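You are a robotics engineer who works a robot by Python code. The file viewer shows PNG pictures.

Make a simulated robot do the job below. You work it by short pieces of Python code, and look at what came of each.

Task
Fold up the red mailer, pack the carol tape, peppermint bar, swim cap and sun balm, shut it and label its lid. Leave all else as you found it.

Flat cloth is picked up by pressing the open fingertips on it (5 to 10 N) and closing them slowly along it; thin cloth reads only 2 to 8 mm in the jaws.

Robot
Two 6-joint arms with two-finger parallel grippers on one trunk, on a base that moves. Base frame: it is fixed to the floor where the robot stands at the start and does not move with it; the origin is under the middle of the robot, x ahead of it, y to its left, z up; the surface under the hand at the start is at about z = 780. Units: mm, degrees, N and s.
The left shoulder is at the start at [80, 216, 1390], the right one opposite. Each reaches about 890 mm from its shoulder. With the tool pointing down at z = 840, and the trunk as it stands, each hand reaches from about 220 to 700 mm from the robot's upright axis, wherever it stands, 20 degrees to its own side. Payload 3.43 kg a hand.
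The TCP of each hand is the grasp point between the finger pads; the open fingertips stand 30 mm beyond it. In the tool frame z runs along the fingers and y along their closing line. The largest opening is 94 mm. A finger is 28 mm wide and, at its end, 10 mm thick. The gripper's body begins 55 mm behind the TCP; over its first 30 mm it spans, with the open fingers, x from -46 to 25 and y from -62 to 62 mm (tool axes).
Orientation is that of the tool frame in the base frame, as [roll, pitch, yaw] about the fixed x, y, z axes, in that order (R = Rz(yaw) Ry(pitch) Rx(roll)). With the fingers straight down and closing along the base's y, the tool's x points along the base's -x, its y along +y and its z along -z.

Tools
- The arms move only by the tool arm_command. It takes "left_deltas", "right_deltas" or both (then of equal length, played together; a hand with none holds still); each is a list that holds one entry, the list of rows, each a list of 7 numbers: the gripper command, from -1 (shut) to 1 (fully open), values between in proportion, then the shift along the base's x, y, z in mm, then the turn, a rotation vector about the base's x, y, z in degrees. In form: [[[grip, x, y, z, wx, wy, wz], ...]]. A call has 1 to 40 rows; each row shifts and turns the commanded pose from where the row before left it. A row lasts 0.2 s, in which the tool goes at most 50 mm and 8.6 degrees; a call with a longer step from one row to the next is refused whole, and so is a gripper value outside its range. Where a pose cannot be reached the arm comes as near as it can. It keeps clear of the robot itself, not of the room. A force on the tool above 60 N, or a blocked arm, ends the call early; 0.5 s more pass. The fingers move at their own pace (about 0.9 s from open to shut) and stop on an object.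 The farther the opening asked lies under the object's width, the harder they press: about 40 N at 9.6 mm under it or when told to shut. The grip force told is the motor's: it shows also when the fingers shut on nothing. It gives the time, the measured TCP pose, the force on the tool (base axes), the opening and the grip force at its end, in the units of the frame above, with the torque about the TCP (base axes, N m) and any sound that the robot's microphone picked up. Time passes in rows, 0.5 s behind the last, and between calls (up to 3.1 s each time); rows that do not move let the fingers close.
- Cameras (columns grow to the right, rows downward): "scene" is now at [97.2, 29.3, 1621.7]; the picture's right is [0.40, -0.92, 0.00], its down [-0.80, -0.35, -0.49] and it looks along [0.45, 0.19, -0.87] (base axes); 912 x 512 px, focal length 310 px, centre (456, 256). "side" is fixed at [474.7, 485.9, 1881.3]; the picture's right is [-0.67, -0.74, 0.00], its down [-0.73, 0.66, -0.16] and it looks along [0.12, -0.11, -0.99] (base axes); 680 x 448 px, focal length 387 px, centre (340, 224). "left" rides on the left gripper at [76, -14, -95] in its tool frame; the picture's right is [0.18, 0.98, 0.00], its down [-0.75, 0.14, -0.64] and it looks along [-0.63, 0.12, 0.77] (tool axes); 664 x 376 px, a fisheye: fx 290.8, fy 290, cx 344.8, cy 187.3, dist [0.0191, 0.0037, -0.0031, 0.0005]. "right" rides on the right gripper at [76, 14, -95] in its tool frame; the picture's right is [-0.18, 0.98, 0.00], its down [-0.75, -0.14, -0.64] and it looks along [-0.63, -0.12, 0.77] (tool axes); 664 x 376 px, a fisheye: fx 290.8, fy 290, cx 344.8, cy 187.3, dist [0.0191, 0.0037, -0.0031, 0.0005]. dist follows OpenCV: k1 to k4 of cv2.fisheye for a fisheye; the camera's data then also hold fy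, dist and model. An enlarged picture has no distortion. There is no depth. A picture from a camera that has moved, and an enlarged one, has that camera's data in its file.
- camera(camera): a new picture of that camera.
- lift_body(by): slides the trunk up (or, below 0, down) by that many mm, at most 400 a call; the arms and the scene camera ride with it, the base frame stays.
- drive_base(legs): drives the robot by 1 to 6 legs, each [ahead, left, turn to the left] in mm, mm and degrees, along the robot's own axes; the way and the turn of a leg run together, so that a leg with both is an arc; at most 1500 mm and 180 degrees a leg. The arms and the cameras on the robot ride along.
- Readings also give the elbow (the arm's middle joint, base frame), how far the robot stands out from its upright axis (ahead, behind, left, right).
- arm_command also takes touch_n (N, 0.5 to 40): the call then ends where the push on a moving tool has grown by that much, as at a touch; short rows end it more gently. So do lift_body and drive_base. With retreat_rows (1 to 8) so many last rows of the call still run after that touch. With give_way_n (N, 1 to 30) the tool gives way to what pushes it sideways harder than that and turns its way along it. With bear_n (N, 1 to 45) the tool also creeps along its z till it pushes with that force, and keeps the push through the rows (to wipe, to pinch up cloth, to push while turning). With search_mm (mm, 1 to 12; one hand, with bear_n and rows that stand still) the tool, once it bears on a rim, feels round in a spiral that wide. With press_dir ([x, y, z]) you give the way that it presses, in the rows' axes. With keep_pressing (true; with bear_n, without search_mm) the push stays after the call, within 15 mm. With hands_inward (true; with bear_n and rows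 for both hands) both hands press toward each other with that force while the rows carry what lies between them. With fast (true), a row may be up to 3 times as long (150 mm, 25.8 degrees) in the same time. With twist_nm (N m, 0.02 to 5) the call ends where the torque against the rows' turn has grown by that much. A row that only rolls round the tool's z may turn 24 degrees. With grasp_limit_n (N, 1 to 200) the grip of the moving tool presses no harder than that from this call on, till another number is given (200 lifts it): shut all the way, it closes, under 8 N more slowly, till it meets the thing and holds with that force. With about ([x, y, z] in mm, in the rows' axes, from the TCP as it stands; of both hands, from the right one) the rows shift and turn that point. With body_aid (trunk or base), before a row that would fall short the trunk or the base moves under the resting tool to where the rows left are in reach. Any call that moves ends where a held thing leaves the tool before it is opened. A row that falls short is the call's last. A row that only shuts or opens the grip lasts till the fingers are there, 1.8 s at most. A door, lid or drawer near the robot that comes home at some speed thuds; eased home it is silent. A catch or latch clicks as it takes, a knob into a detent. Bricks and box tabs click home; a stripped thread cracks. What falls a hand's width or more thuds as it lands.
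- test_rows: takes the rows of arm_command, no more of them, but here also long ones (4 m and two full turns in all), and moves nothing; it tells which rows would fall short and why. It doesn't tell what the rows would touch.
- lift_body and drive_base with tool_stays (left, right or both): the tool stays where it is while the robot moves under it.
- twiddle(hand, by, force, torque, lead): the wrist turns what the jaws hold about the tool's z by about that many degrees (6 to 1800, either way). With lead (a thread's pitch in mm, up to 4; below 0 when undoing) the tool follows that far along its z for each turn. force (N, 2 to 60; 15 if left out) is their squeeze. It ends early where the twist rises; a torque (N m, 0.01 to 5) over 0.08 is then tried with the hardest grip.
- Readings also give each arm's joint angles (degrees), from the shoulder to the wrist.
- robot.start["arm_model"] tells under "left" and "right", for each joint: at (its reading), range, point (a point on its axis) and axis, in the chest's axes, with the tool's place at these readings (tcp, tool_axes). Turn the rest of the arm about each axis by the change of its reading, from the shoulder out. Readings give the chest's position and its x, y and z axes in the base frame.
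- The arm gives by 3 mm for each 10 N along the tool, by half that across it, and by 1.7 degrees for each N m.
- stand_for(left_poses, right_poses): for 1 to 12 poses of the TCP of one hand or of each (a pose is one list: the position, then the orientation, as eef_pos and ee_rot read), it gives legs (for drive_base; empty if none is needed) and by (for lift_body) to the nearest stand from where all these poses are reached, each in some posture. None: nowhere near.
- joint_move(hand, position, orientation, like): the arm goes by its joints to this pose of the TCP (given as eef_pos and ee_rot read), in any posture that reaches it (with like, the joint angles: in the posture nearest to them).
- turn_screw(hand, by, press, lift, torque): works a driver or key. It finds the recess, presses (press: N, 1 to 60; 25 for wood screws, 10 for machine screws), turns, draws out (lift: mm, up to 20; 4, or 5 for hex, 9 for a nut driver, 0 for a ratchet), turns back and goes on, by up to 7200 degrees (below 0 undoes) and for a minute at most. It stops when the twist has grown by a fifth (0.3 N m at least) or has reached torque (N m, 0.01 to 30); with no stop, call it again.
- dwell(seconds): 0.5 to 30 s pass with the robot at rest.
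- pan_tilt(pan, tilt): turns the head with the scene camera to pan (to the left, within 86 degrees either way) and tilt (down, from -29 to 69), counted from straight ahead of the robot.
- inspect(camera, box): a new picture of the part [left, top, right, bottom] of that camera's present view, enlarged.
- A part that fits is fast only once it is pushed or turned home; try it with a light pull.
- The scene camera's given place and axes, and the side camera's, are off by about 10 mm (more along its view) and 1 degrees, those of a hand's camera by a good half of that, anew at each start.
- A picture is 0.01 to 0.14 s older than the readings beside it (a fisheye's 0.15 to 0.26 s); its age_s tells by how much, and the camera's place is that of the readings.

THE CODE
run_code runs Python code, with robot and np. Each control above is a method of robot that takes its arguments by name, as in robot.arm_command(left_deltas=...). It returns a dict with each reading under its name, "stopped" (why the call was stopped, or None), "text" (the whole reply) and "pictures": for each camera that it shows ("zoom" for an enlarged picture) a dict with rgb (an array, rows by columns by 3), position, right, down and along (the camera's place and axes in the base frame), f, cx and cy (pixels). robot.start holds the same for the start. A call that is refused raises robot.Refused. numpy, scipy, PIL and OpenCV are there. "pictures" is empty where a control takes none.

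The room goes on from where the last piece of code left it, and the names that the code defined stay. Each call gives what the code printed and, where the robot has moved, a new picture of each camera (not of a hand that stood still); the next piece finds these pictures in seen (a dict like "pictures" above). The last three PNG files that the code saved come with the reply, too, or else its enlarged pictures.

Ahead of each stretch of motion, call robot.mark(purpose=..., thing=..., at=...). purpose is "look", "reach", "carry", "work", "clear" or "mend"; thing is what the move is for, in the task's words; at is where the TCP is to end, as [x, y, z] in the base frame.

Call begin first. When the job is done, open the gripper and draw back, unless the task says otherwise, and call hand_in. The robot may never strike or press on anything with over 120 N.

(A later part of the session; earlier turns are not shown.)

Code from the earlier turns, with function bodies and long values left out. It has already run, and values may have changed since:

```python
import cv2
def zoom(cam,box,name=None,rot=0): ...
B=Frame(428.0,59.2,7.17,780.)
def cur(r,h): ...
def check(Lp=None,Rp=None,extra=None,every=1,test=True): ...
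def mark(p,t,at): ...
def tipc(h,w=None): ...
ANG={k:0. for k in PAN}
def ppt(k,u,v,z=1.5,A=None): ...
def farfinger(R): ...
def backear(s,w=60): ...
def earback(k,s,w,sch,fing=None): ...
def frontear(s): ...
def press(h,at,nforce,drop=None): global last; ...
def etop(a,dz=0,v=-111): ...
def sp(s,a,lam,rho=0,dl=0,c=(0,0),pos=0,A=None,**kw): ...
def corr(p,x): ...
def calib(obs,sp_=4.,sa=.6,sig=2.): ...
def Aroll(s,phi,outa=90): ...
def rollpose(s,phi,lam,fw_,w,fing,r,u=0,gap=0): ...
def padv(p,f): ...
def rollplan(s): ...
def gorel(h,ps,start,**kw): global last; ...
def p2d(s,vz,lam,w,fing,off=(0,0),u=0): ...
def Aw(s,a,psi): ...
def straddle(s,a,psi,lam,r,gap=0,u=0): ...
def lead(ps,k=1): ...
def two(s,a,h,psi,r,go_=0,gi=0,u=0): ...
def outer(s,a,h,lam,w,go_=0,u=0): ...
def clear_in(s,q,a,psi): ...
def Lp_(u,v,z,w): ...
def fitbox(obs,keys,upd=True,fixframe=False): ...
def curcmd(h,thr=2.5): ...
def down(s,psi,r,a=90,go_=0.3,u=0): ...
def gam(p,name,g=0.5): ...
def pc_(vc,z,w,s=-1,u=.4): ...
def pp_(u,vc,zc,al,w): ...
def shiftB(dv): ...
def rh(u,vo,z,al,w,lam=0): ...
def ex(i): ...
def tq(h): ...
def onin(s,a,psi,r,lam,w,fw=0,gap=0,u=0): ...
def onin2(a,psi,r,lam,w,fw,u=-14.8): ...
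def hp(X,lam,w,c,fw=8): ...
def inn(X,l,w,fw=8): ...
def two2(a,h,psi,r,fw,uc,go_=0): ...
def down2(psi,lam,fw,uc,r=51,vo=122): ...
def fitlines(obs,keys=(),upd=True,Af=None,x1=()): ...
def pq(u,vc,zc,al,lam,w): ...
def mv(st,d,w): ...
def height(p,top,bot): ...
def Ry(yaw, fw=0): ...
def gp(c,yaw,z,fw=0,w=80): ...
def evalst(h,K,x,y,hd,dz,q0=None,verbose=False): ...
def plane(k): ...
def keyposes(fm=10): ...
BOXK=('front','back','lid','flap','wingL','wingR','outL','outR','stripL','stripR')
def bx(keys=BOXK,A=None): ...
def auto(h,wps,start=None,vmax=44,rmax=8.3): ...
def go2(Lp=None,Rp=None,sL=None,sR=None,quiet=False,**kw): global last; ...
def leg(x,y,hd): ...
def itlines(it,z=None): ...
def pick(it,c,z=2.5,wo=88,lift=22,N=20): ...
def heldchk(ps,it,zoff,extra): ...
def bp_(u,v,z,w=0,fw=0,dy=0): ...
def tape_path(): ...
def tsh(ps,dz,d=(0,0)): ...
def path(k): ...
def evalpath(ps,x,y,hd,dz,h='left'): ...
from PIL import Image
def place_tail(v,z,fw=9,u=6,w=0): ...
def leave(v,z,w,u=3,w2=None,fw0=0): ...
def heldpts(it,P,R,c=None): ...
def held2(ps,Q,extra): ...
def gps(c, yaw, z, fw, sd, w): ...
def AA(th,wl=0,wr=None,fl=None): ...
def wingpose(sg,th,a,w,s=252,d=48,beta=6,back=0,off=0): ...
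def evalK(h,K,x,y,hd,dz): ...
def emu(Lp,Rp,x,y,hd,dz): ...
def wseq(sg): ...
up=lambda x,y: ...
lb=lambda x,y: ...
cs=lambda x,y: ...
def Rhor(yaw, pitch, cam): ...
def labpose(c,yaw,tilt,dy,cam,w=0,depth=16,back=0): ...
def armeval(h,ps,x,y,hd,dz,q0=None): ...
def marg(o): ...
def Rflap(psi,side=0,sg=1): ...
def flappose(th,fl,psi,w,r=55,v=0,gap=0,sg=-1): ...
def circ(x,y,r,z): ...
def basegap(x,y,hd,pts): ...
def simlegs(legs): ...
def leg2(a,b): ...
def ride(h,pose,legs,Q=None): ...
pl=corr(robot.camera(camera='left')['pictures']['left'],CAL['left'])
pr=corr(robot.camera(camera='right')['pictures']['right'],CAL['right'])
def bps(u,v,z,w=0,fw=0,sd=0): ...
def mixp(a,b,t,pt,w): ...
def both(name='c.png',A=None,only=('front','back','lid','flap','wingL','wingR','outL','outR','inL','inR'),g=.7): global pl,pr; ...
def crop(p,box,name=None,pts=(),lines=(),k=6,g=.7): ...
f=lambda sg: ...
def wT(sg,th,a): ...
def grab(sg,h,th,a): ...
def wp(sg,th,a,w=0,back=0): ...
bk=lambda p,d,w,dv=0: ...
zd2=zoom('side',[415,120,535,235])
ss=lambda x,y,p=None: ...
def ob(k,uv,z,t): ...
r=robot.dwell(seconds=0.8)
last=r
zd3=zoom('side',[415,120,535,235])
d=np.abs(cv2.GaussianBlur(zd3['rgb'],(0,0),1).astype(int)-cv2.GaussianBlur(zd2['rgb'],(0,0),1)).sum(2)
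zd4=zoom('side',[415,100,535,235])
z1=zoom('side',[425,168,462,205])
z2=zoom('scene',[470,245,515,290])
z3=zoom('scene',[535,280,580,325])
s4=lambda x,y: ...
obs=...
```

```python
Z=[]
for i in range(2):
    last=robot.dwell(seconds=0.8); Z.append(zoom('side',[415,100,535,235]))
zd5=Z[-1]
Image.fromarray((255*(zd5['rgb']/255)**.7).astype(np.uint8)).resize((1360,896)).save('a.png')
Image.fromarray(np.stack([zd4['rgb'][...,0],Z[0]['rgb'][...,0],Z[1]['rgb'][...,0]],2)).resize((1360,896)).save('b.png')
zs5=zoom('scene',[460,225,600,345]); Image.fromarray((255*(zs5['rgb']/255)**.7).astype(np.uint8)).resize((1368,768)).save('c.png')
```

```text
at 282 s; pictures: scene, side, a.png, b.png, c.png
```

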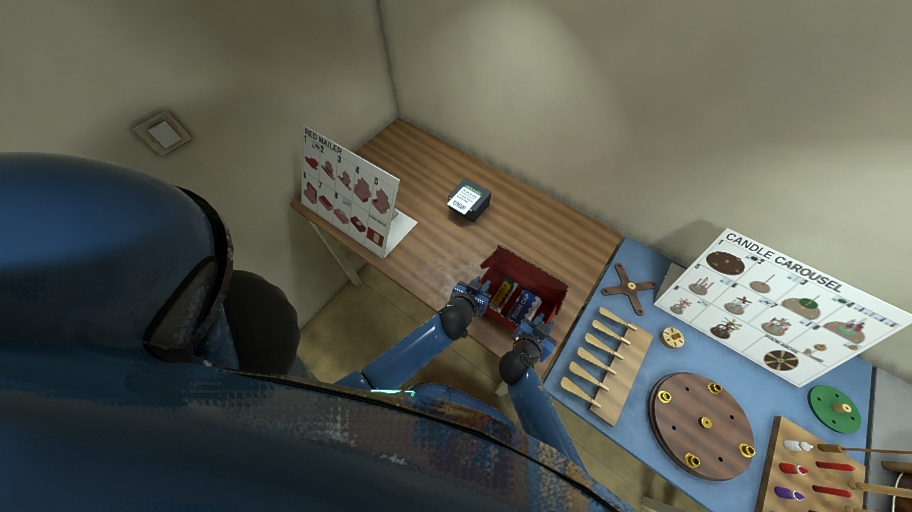

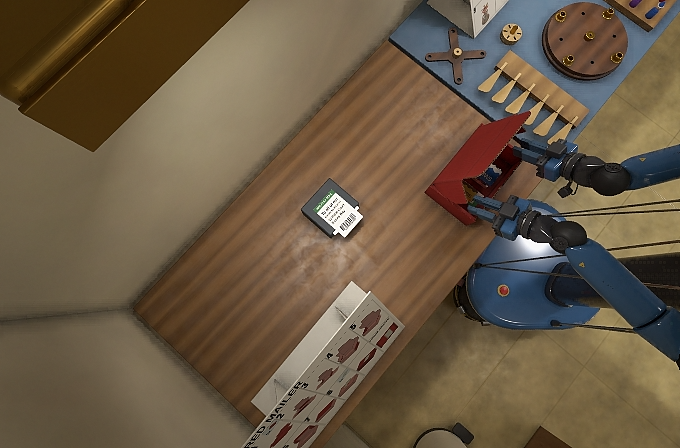

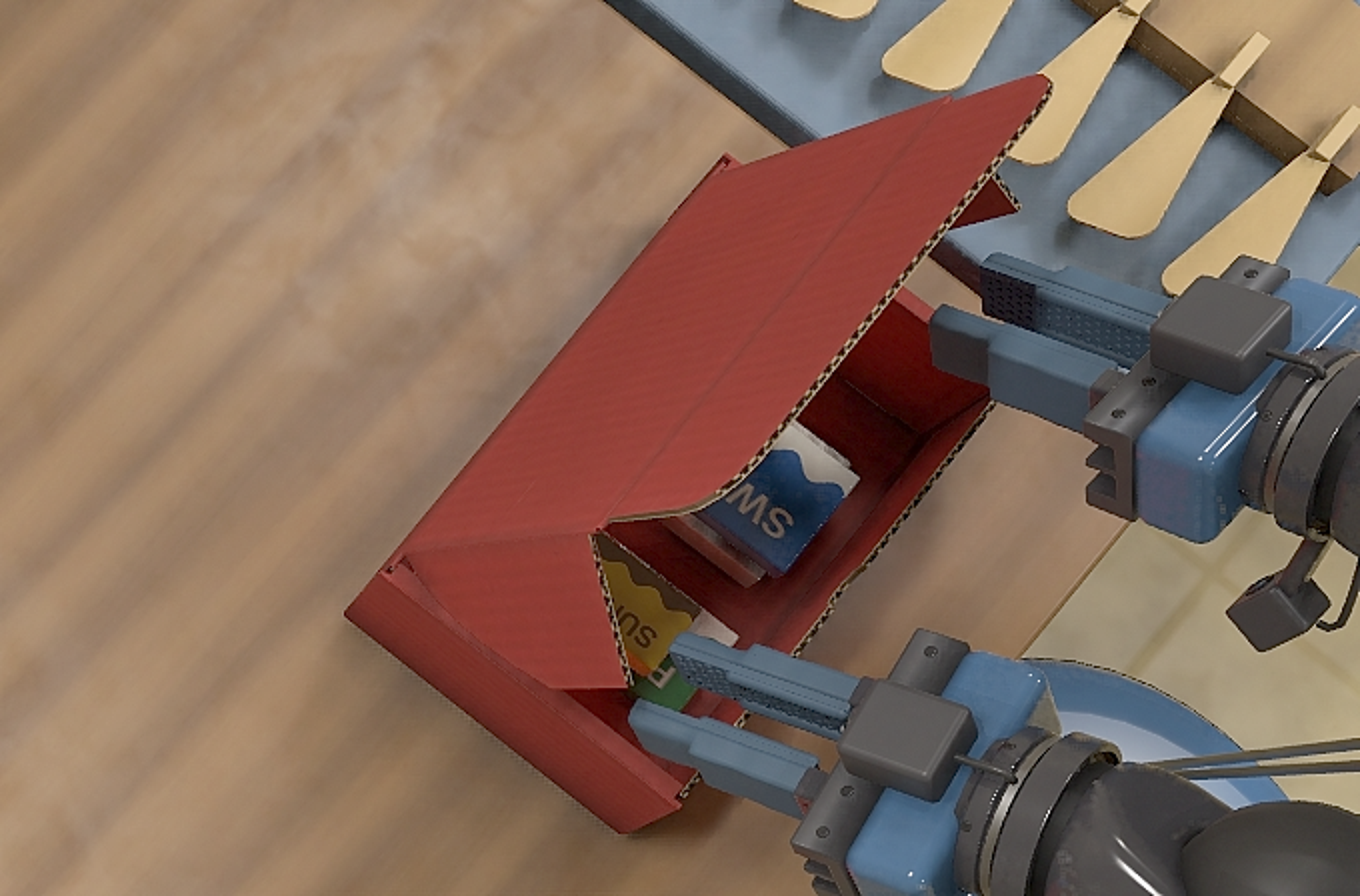

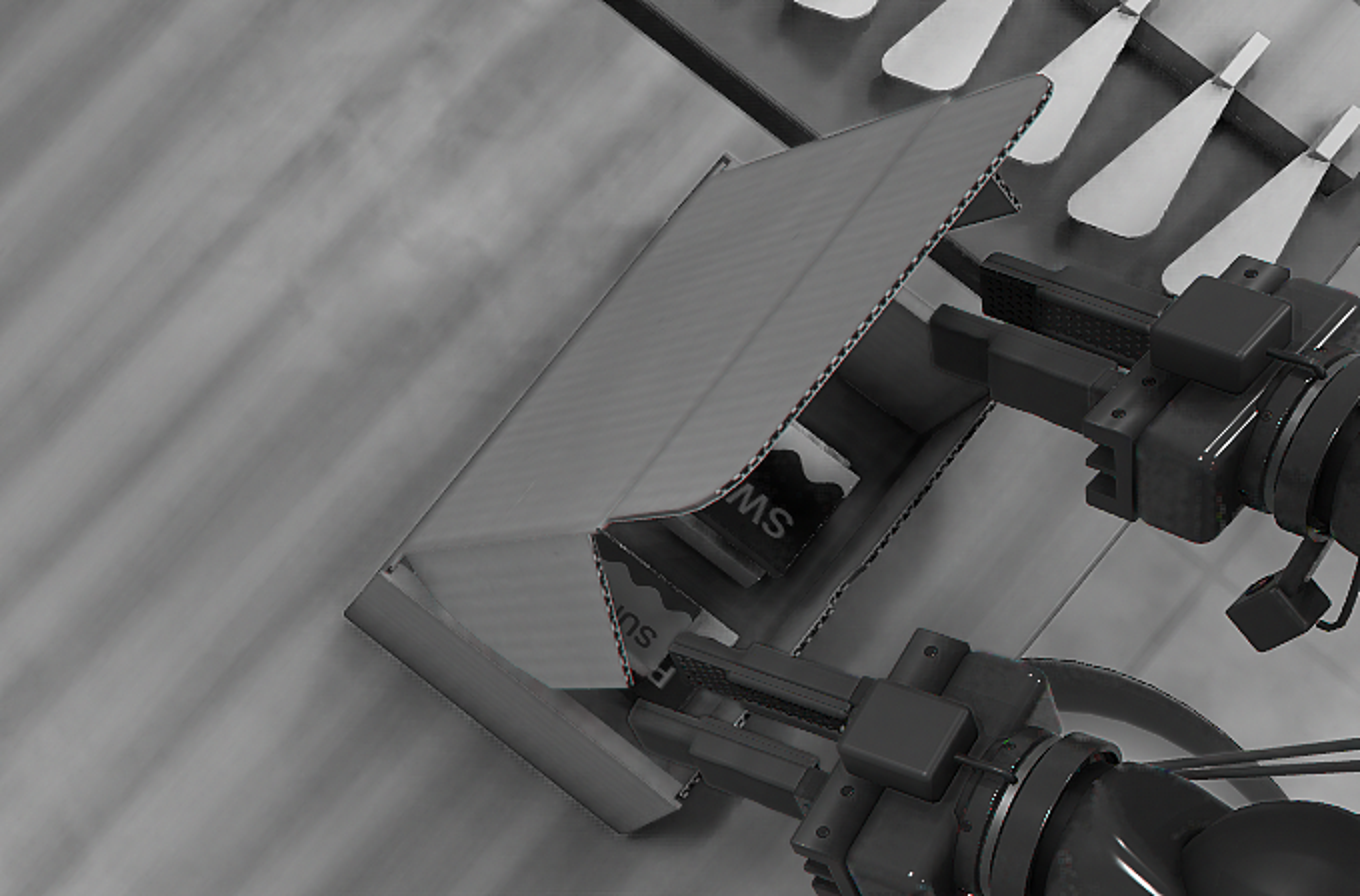

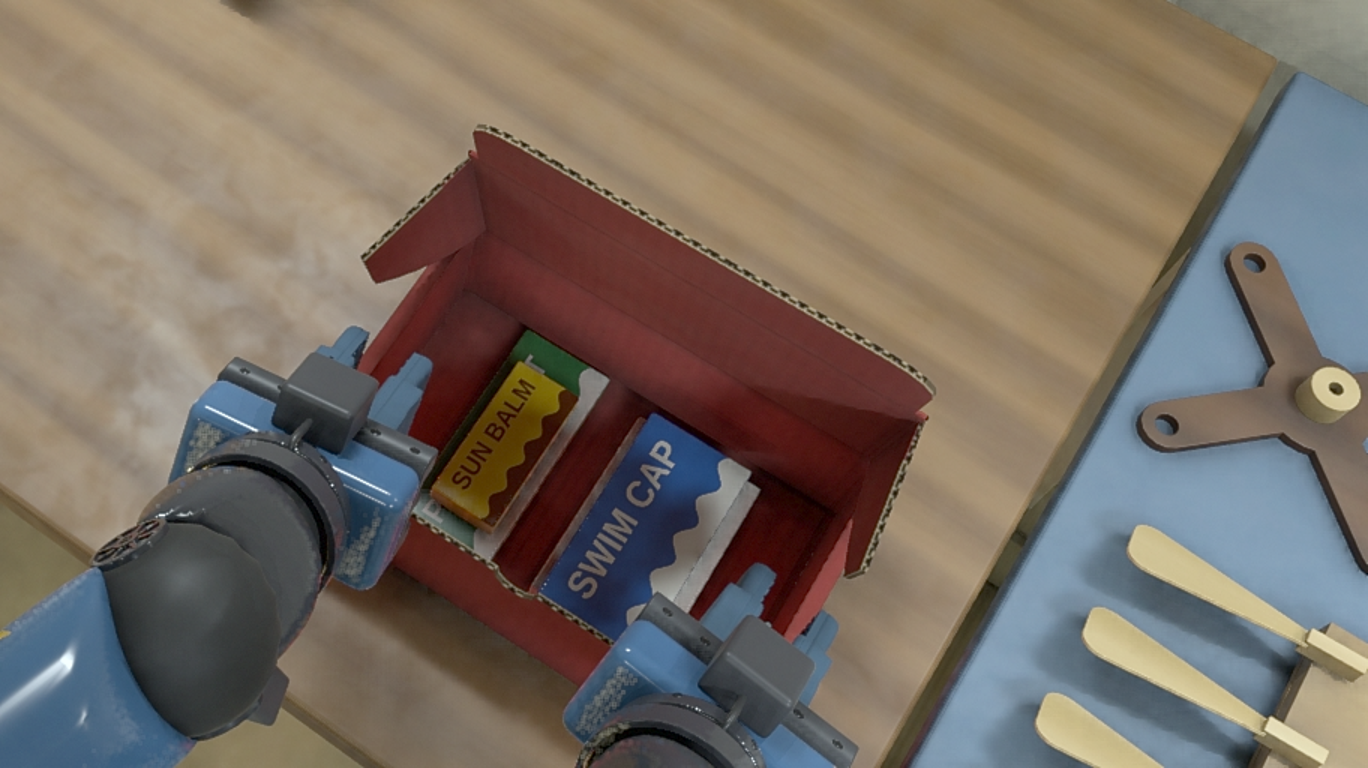

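```python
s5=lambda x,y:(zd5,(x+.5)/2-.5,(y+.5)/2-.5); q1=lambda x,y:(z1,(x+.5)/2-.5,(y+.5)/2-.5)
both(A=AA(70,72,78,3))
ANG.update(lid=20,wingL=72,wingR=78,flap=3)
obs=[ob('lid',(295.5,-107),1.5,s5(951,96)),ob('lid',(295.5,107),1.5,q1(1146,289)),ob('lid',(148.5,107),1.5,q1(433,376)),ob('wingL',(266,170.5),0,q1(1253,860)),ob('wingL',(214,170.5),0,q1(975,862)),ob('wingL',(289,107),0,q1(1110,303)),ob('wingR',(266,-170.5),1.5,s5(1018,209)),ob('flap',(362,-84),1.5,s5(1045,103)),ob('flap',(362,84),1.5,s5(757,460)),ob('outL',(-76.5,118),0,s5(624,834)),ob('outL',(76.5,118),0,q1(220,597)),ob('outL',(76.5,191),0,q1(348,436)),ob('outL',(-76.5,191),0,s5(680,806))]
fitbox(obs,['lid','wingL','wingR','flap'],upd=False)
```

```text
shift(box) [-0.5  0.4] yaw 8.32 {'lid': np.float64(18.2), 'wingL': np.float64(71.1), 'wingR': np.float64(80.3), 'flap': np.float64(-0.3)} res mm [ 0.3 -0.1  1.2 -0.2  0.1 -1.3 -0.3 -0.   0.2 -0.2 -0.4 -0.6 -0.1 -0.1
  0.2 -1.3 -1.8  2.8 -0.3  0.3 -0.6 -0.2  0.8  0.4  0.7  0.2]
at 282 s; pictures: c.png
```

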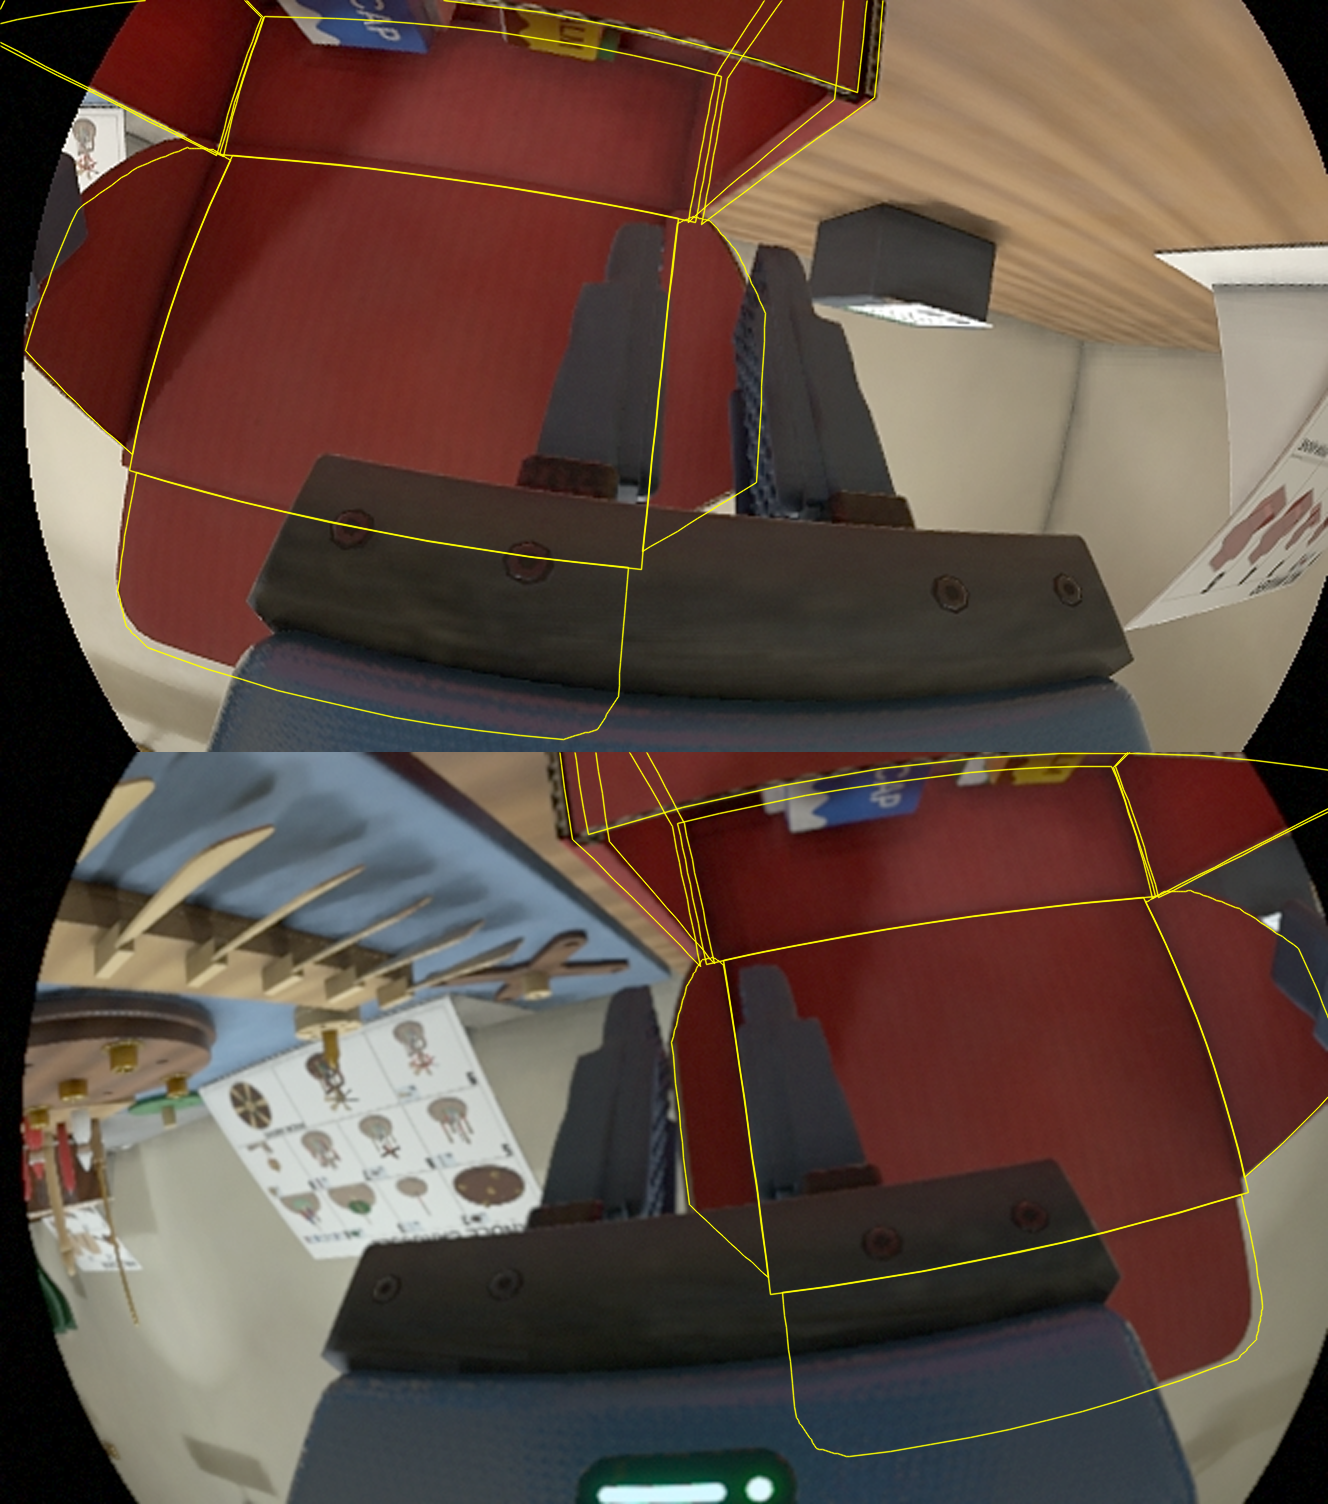

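```python
ANG.update(lid=19,wingL=71.5,wingR=79,flap=2); TH1=180-ANG['back']-ANG['lid']
def sqpose(th,fl,r=50,x=38,v=0,gap2=0,sg=-1):
    """both pad edges on flap (r) and lid top (x from crease)"""
    A=AA(th,90,90,fl); a=ppt('flap',295.5+r,v,0,A); b=ppt('lid',295.5-x,v,-gap2,A); d=b-a; psi=np.degrees(np.arctan2(d[2],d[0])); R=Rflap(psi,0,sg)
    return (B.w((a+b)/2)-R@[0,0,30],R,float(np.linalg.norm(d))),psi
for s in ((45,76),(45,85),(42,110),(22,110)): print(s,round(sqpose(*s)[0][2],1),round(sqpose(*s)[1],1))
ST=(-15.2,-170.2,18.5,103.6)
for be in (28,32,36):
    WL_=dict(s=251,d=52,beta=be); ps=[wingpose(1,TH1,71.5,26,back=38,**WL_),wingpose(1,TH1,71.5,0,**WL_),wingpose(1,66,96,0,**WL_),wingpose(1,45,90,0,**WL_),wingpose(1,45,90,12,back=30,**WL_)]
    print(be,armeval('left',ps,*ST).round(0)[-2:].tolist(),emu(ps,None,*ST)[:120])
for v in (0,-20,-40):
    ps=[flappose(45,2,15,66,r=45,v=v,gap=15),flappose(45,40,10,66,r=48,v=v),sqpose(45,76,v=v)[0],sqpose(42,110,v=v)[0],sqpose(22,110,v=v)[0],flappose(0,90,35,94,v=v)]
    o=armeval('right',ps,*ST); print(v,round(marg(o)),o[:,2].round(0),o[:,3].round(0),o[:,6].round(0),emu(None,ps,*ST)[:120])
```

```text
(45, 76) 71.6 -1.1
(45, 85) 67.4 4.4
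(42, 110) 53.8 23.5
(22, 110) 53.8 43.5
28 [[0.0, 81.0, 14.0, 241.0, 230.0, 46.0, -42.0], [0.0, 86.0, 15.0, 254.0, 230.0, 52.0, -47.0]] left hand would fall short: row 4 (row 4: the arm can't take that pose from this posture; short by 14.0 mm and 5.0 degre
32 [[0.0, 76.0, 20.0, 239.0, 230.0, 32.0, -28.0], [0.0, 81.0, 21.0, 252.0, 230.0, 37.0, -32.0]] every row is in reach
36 [[0.0, 72.0, 27.0, 237.0, 230.0, 25.0, -21.0], [0.0, 76.0, 28.0, 249.0, 230.0, 29.0, -24.0]] every row is in reach
0 14 [-102. -100. -100.  -81.  -63.  -58.] [207. 205. 220. 202. 209. 199.] [-50. -47. -50. -41. -18. -23.] every row is in reach
-20 21 [-102. -100. -101.  -80.  -62.  -57.] [210. 208. 221. 207. 219. 206.] [-52. -50. -52. -43. -19. -25.] every row is in reach
-40 26 [-103. -101. -102.  -80.  -61.  -56.] [212. 211. 222. 212. 228. 213.] [-54. -52. -55. -46. -21. -27.] every row is in reach
at 282 s; pictures: scene, side
```

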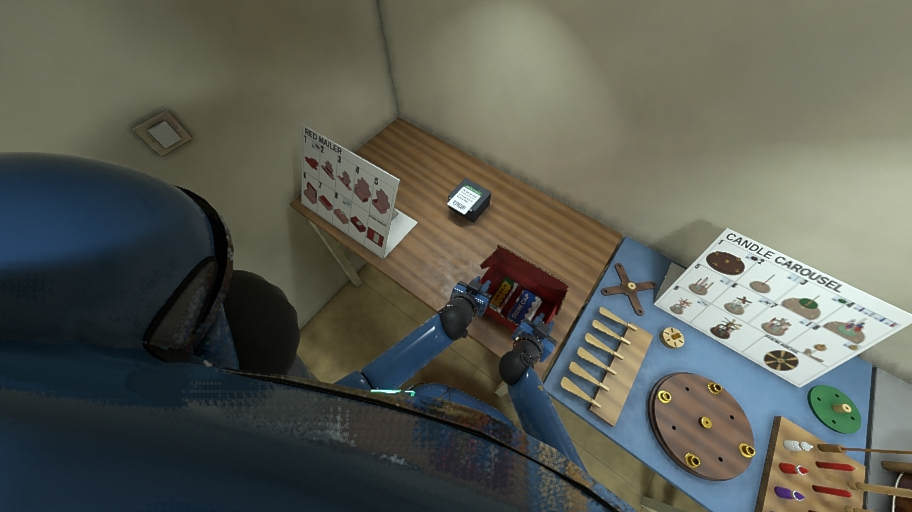

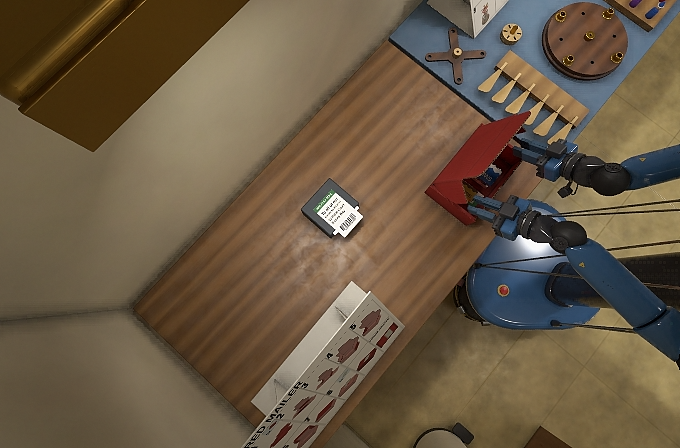

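```python
for be in (24,28,32):
  for th in (48,44):
    W_=dict(s=251,d=52,beta=be); ps=[wingpose(-1,TH1,79,26,back=38,**W_),wingpose(-1,TH1,79,0,**W_),wingpose(-1,66,96,0,**W_),wingpose(-1,56,96,0,**W_),wingpose(-1,th,95,0,**W_),wingpose(-1,th,89,0,**W_),wingpose(-1,th,89,12,back=28,**W_)]
    print(be,th,armeval('right',ps,*ST,q0=last['right_joint angles']).round(0)[-3:].tolist(),emu(None,ps,*ST)[:150])
for v in (20,0,-20):
    ps=[flappose(45,2,15,66,r=45,v=v,gap=15,sg=1),flappose(45,40,10,66,r=48,v=v,sg=1),sqpose(45,76,v=v,sg=1)[0],sqpose(42,110,v=v,sg=1)[0],sqpose(22,110,v=v,sg=1)[0],flappose(0,90,35,94,v=v,sg=1)]
    o=armeval('left',ps,*ST); print(v,round(marg(o)),o[:,2].round(0),o[:,3].round(0),o[:,6].round(0),emu(ps,None,*ST)[:120])
W_=dict(s=251,d=52,beta=30); ps=[wingpose(1,t,95,0,**W_) for t in np.arange(70,43,-2.)]
print(armeval('left',ps,*ST,q0=last['left_joint angles'])[:,[0,5,2,6]].round(0))
```

```text
24 48 [[0.0, 85.0, -53.0, 257.0, 207.0, -74.0, 101.0], [0.0, 86.0, -49.0, 263.0, 211.0, -75.0, 96.0], [0.0, 91.0, -54.0, 281.0, 200.0, -73.0, 96.0]] every row is in reach
24 44 [[0.0, 79.0, -55.0, 253.0, 203.0, -82.0, 110.0], [0.0, 81.0, -51.0, 260.0, 207.0, -84.0, 105.0], [0.0, 85.0, -56.0, 278.0, 195.0, -81.0, 105.0]] every row is in reach
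28 48 [[0.0, 81.0, -55.0, 254.0, 204.0, -81.0, 108.0], [0.0, 83.0, -50.0, 261.0, 208.0, -83.0, 103.0], [0.0, 87.0, -56.0, 280.0, 197.0, -80.0, 103.0]] every row is in reach
28 44 [[0.0, 75.0, -57.0, 248.0, 201.0, -88.0, 116.0], [0.0, 77.0, -53.0, 256.0, 205.0, -91.0, 112.0], [0.0, 80.0, -59.0, 274.0, 192.0, -87.0, 111.0]] every row is in reach
32 48 [[0.0, 77.0, -57.0, 250.0, 202.0, -87.0, 114.0], [0.0, 79.0, -52.0, 258.0, 206.0, -90.0, 110.0], [0.0, 82.0, -58.0, 276.0, 194.0, -86.0, 109.0]] every row is in reach
32 44 [[0.0, 70.0, -60.0, 242.0, 199.0, -93.0, 122.0], [0.0, 72.0, -55.0, 251.0, 204.0, -97.0, 119.0], [0.0, 75.0, -61.0, 267.0, 190.0, -93.0, 117.0]] every row is in reach
20 29 [-100.  -99. -101.  -75.  -45.  -45.] [216. 214. 225. 215. 240. 221.] [-73. -72. -73. -69. -50. -56.] every row is in reach
0 26 [-100.  -99. -101.  -76.  -46.  -47.] [212. 211. 222. 212. 237. 217.] [-70. -69. -71. -66. -46. -52.] every row is in reach
-20 23 [-100.  -99. -101.  -76.  -48.  -48.] [209. 208. 219. 209. 232. 213.] [-68. -67. -69. -63. -42. -48.] left hand would fall short: row 5, 6 (row 5: the arm would meet the other arm; short by 13.0 mm and 5.0 degrees; the las
[[   0.  -17.  -40.   25.]
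 [   0.  -19.  -36.   27.]
 [   0.  -22.  -33.   30.]
 [   0.  -26.  -30.   34.]
 [   0.  -30.  -26.   39.]
 [   0.  -36.  -23.   45.]
 [   0.  -44.  -20.   53.]
 [   0.  -54.  -18.   63.]
 [   0.  -67.  -16.   76.]
 [   0.  -82.  -16.   91.]
 [   0.  -97.  -16.  106.]
 [   0. -110.  -18.  120.]
 [   0. -121.  -20.  132.]
 [   0. -130.  -23.  140.]]
at 282 s; pictures: scene, side
```

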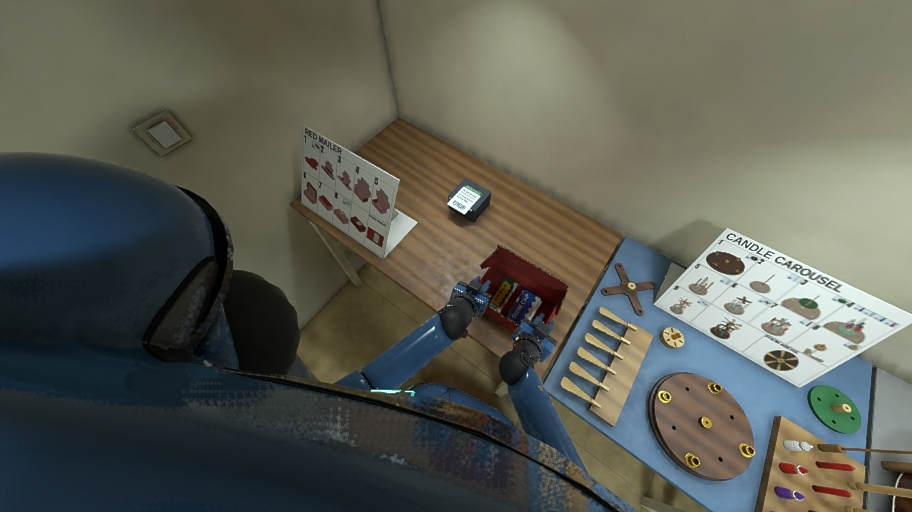

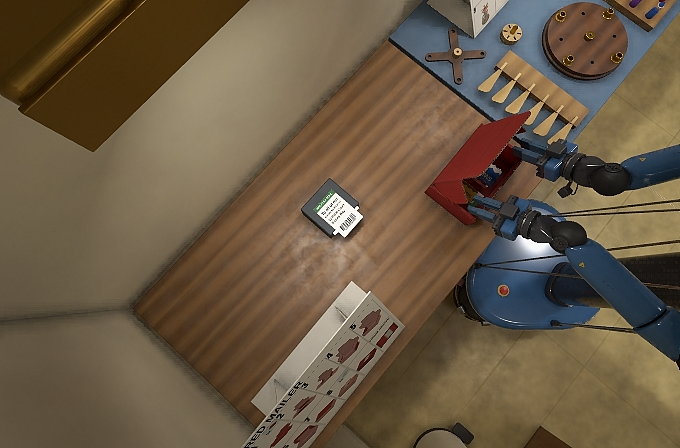

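```python
WPL=dict(s=255,d=47,beta=9); WPR=dict(s=251,d=52,beta=31)
sL=(*cur(last,'left'),21); sR=(*cur(last,'right'),21)
preL=wingpose(1,TH1,71.5,26,back=34,**WPL); preR=wingpose(-1,TH1,79,26,back=34,**WPR)
for p in (preL,preR): print(B.b(p[0]+p[1]@[0,0,30]).round(0))
pL=auto('left',[(*mixp(sL,preL,.45,[-58,112,160],26),2),(*mixp(sL,preL,.85,[-42,121,192],26),2),(*preL,2)],start=sL)
pR=auto('right',[(*mixp(sR,preR,.5,[-56,-111,148],26),3),(*preR,3)],start=sR)
check(pL,pR,extra=bx(BOXK))
```

```text
[-19. 124. 190.]
[ -33. -120.  176.]
left n 6 ikerr 0.0 qmin [-20.  -19.9   0.  103.  -15.8 -77.1 -17.8] qmax [-10.2  -5.8   0.  115.6   2.4 -37.6  20.1] dq 16.4 step 32.6 8.0
   {'wingL': (20, 5)}
right n 6 ikerr 0.0 qmin [-43.1 -21.9   0.   96.1 -52.4 -55.9  41.1] qmax [-31.5 -16.4   0.  111.8 -33.5 -49.9  77.8] dq 9.8 step 16.9 3.0
   {'wingR': (20, 4), 'outR': (36, 0), 'stripR': (35, 0)}
   hands apart 84 at 0
    every row is in reach
at 282 s; pictures: scene, side
```

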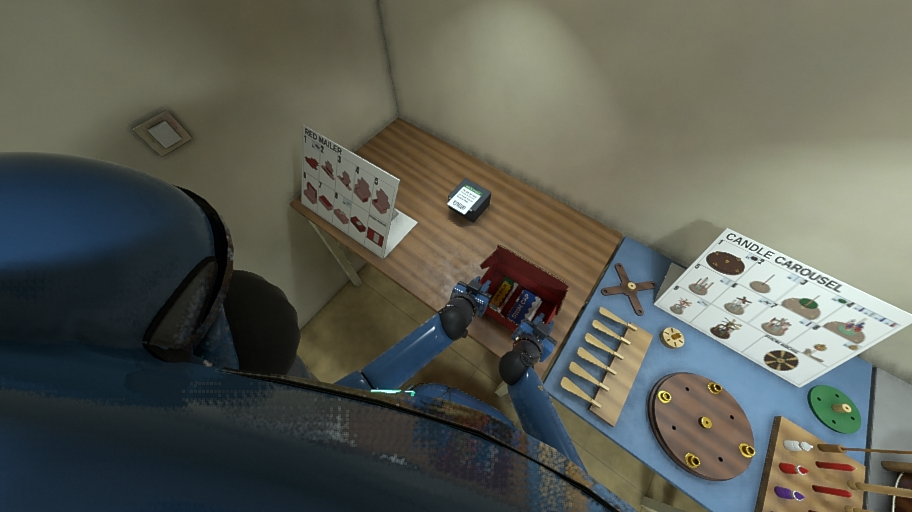

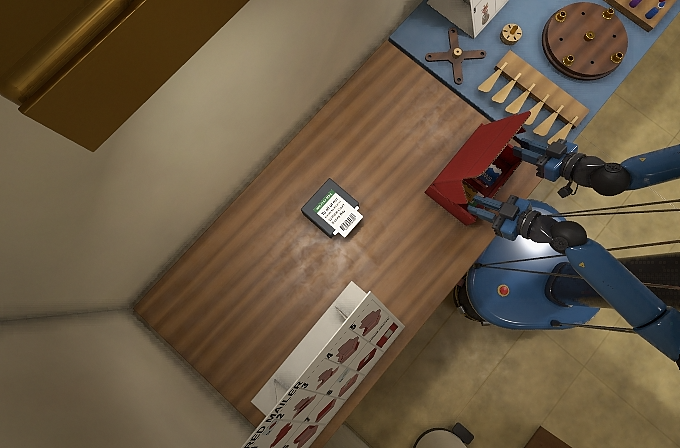

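```python
pL=[(p[0],p[1],26) for p in pL]; pR=[(p[0],p[1],26) for p in pR]
mark('mend','lid wings of the red mailer',wingpose(1,TH1,71.5,0,**WPL)[0])
go2(pL,pR,sL=sL,sR=sR)
both()
cl=crop(pl,(270,30,440,230),'a.png',pts=tipc('left')+[B.w(ppt('wingL',266,170.5)),B.w(ppt('wingL',214,170.5))],k=5,g=.55)
cr=crop(pr,(260,30,430,230),'b.png',pts=tipc('right')+[B.w(ppt('wingR',266,-170.5)),B.w(ppt('wingR',214,-170.5))],k=5,g=.55)
```

```text
left tcp [401.1 111.6 995.6] tip(box) [-19.2 125.6 189.2] rot [172.9  27.6 168.8] F(box) [0.1 0.6 0.5] w 25.7 gf 0.0
right tcp [ 420.  -138.1  974.9] tip(box) [ -32.4 -119.6  175.7] rot [-174.6   50.1 -156.3] F(box) [0.5 0.5 0.4] w 26.2 gf 0.0
stopped: None | t 283.4 | chest [-15.1, -170.5, 1493.6] | left joints allow a turn about the tool's z of: [150.0, -190.0] right joints allow a turn about the tool's z of: [130.0, -210.0] stops so far: 3, the hardest at 76 N
at 283 s; pictures: scene, right, left, side, c.png, a.png, b.png
```

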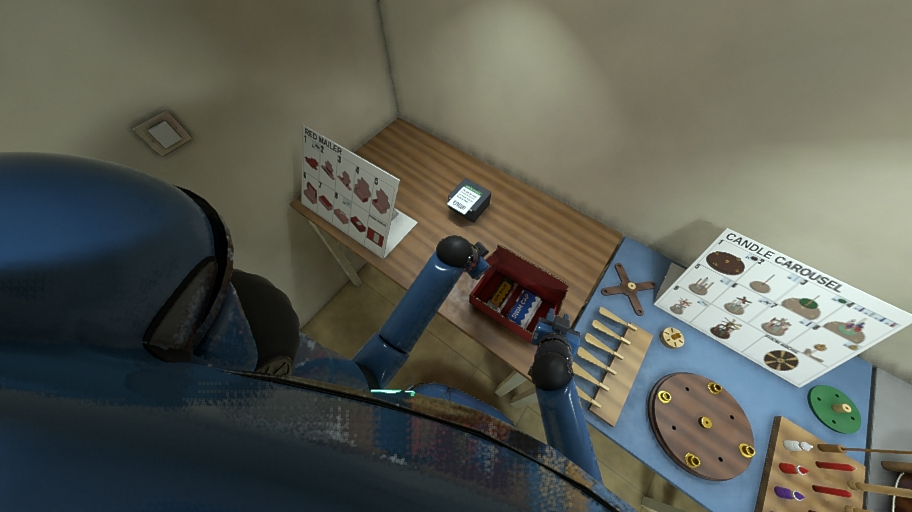

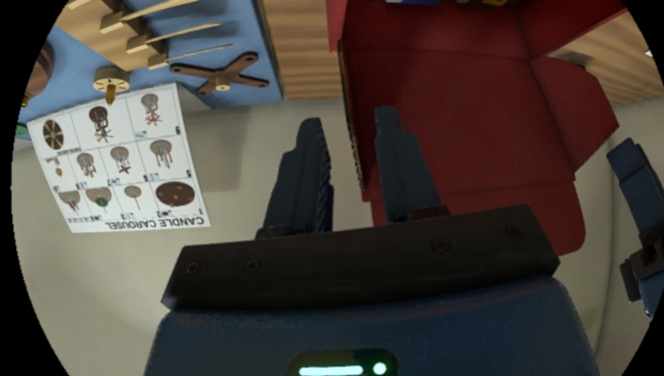

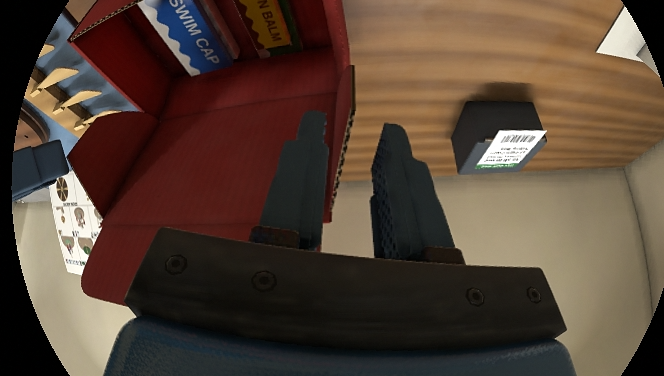

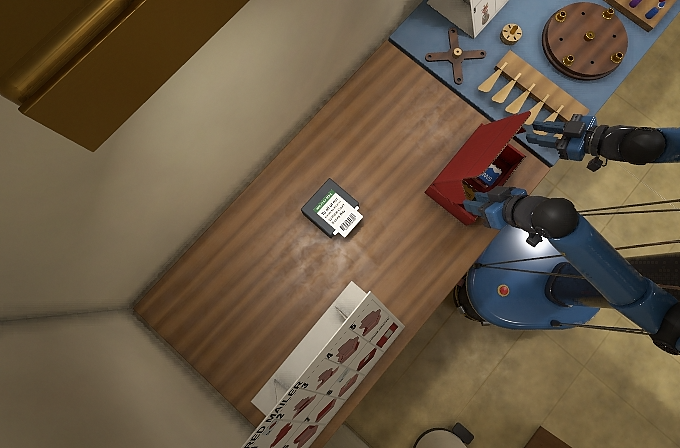

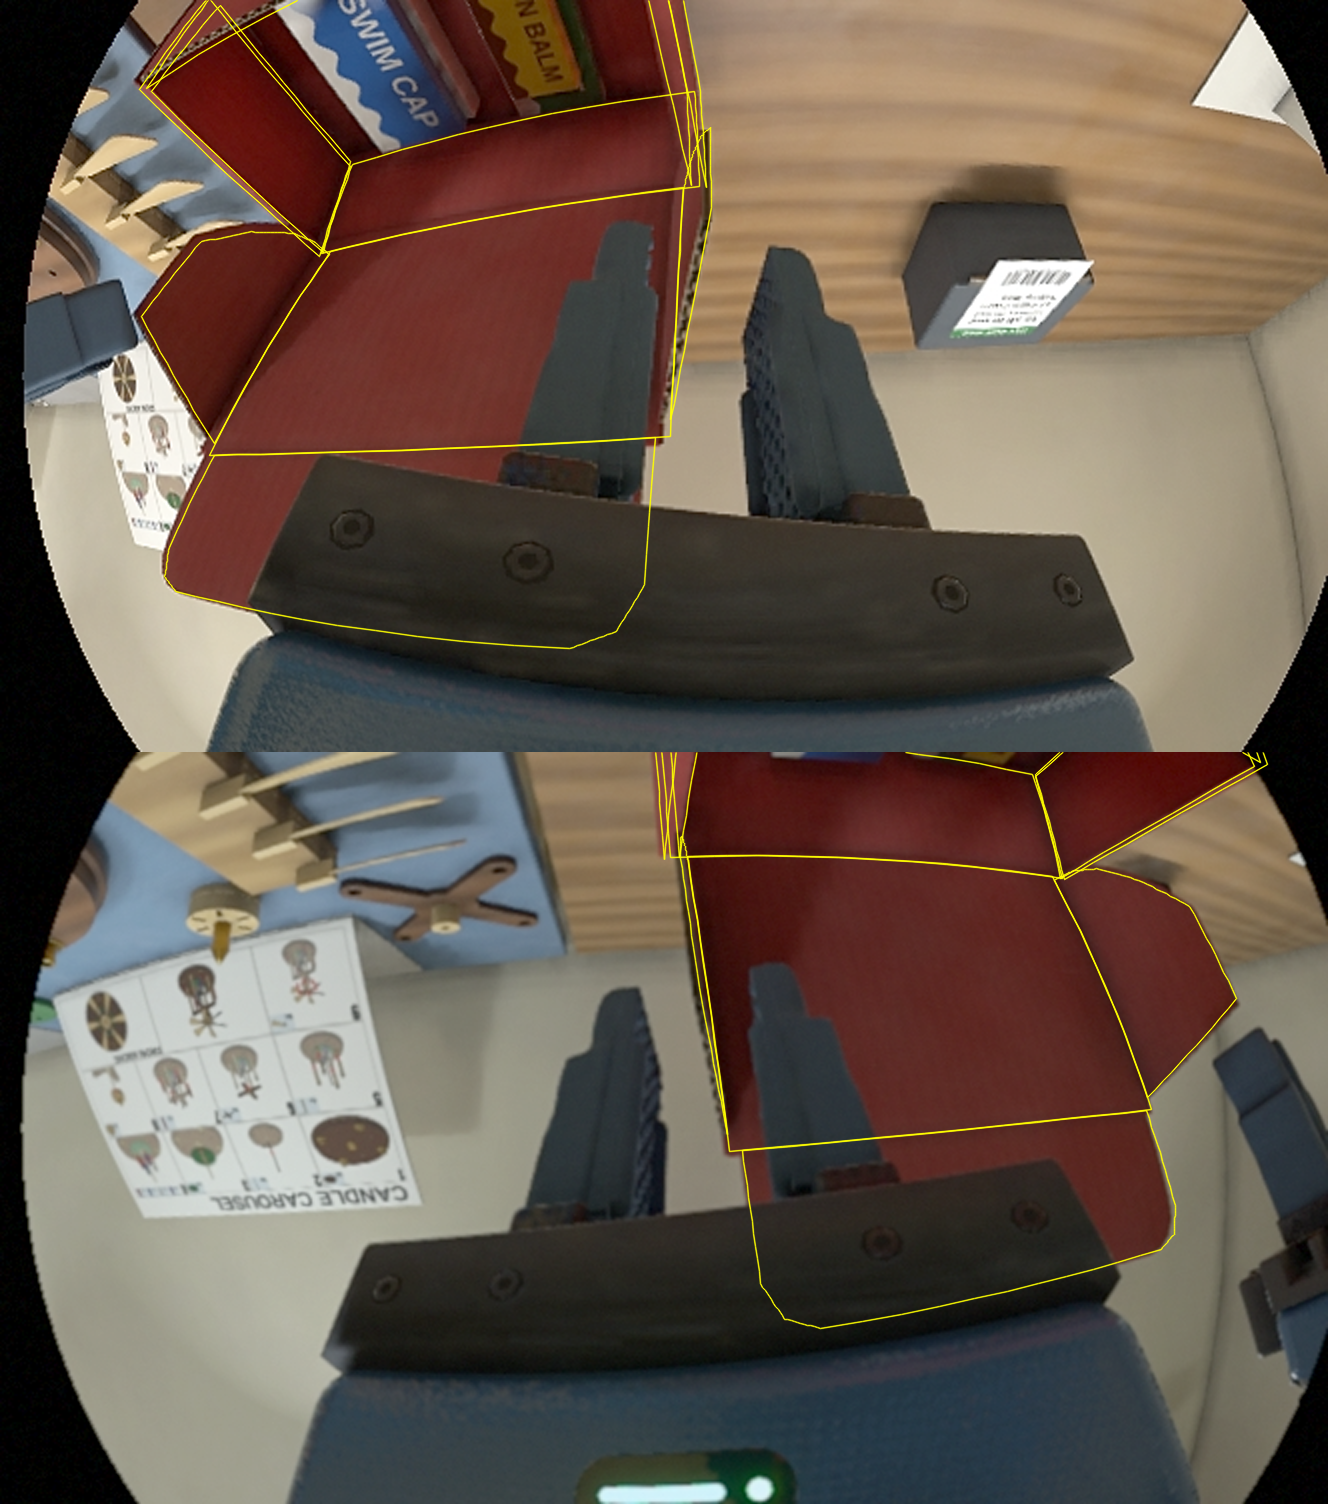

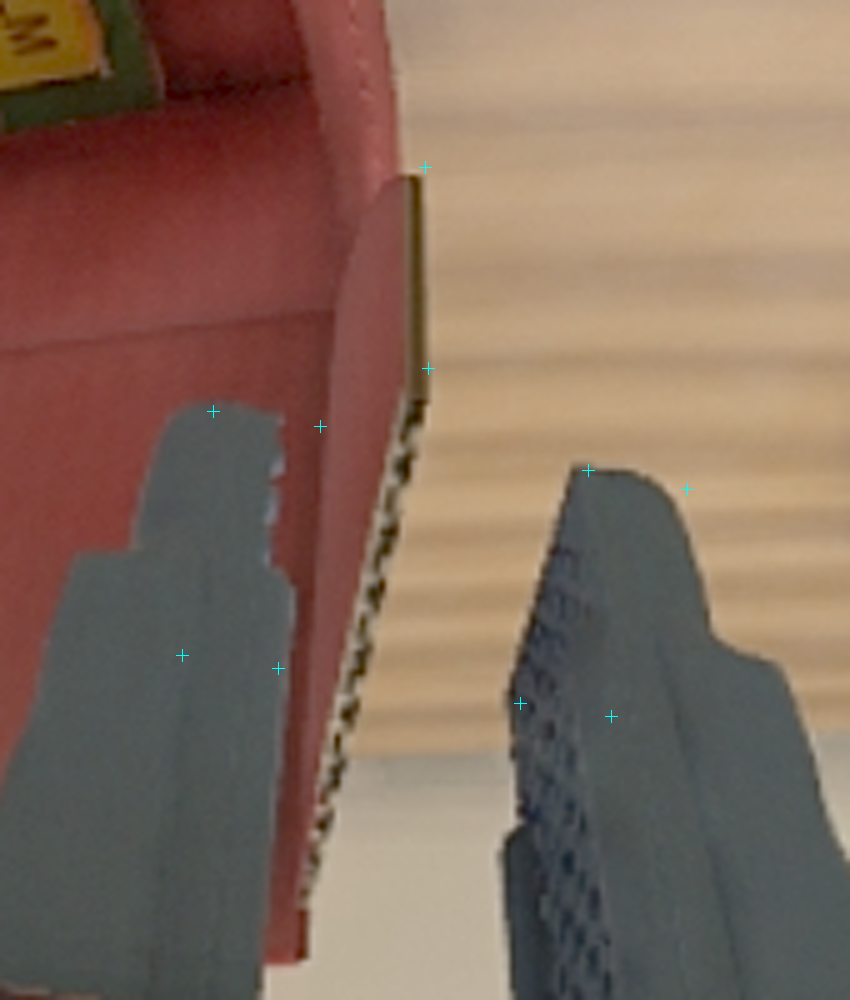

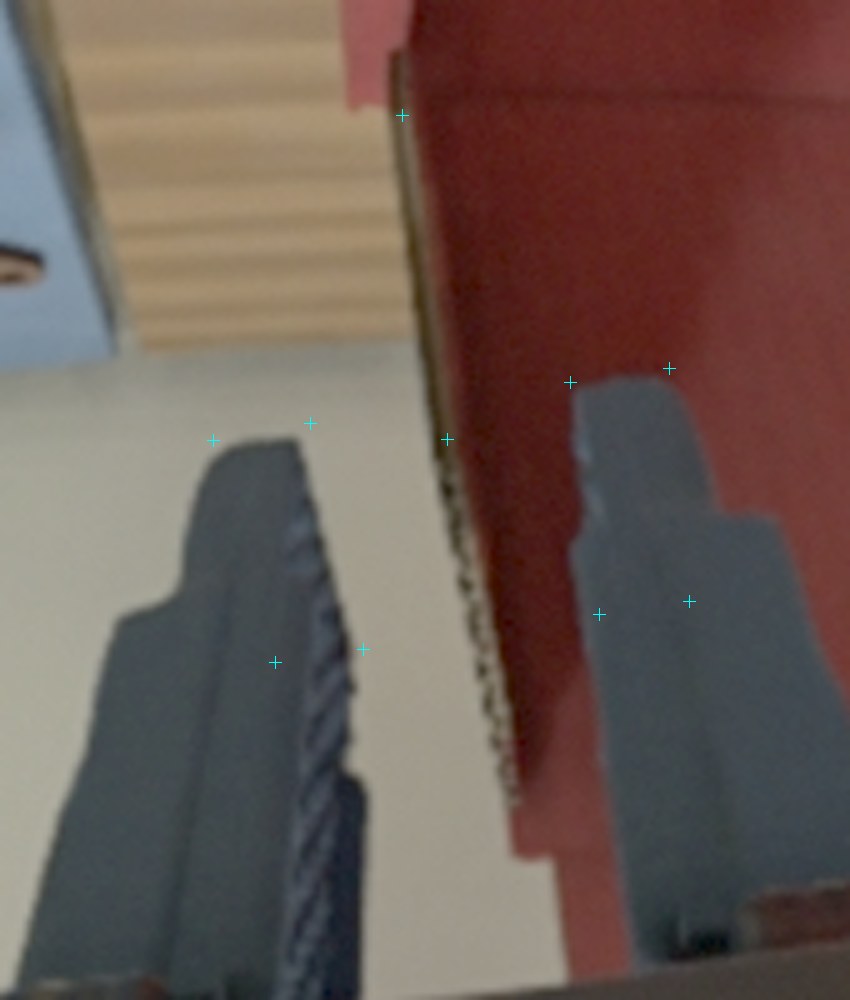

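```python
WPL['s']=257; WPR['s']=252.5
pL=[wingpose(1,TH1,71.5,26,back=b,**WPL) for b in (18,5,0)]+[wingpose(1,TH1,71.5,0,**WPL)]
pR=[wingpose(-1,TH1,79,26,back=b,**WPR) for b in (18,5,0)]+[wingpose(-1,TH1,79,0,**WPR)]
go2(pL,pR,grasp_limit_n=25); gL,gR=pL[-1],pR[-1]
for h,g in (('left',gL),('right',gR)): print(h,B.b(g[0]+g[1]@[0,0,30]).round(1),np.array(last[h+'_wrist_torque'])@B.R)
both()
zd6=zoom('side',[415,100,535,235]); Image.fromarray(np.stack([zd5['rgb'][...,0],zd6['rgb'][...,0],zd6['rgb'][...,0]],2)).resize((1360,896)).save('b.png')
```

```text
left tcp [417.3 110.4 970.2] tip(box) [ -3.6 121.5 163.7] rot [173.5  27.3 168.8] F(box) [-1.3  2.4  0.5] w 2.1 gf 25.0
right tcp [ 446.9 -132.   955.9] tip(box) [  -5.  -118.1  156.6] rot [-174.2   49.7 -156.1] F(box) [ 1.2 -1.7 -0.2] w 1.9 gf 24.5
stopped: None | t 286.2 | chest [-15.1, -170.7, 1493.6] | left joints allow a turn about the tool's z of: [150.0, -190.0] right joints allow a turn about the tool's z of: [130.0, -210.0] stops so far: 3, the hardest at 76 N
left [ -3.4 121.9 161.9] [-0.1  0.1  0. ]
right [  -8.  -116.9  155.5] [ 0.  -0.1 -0.2]
at 286 s; pictures: scene, right, left, side, c.png, b.png
```

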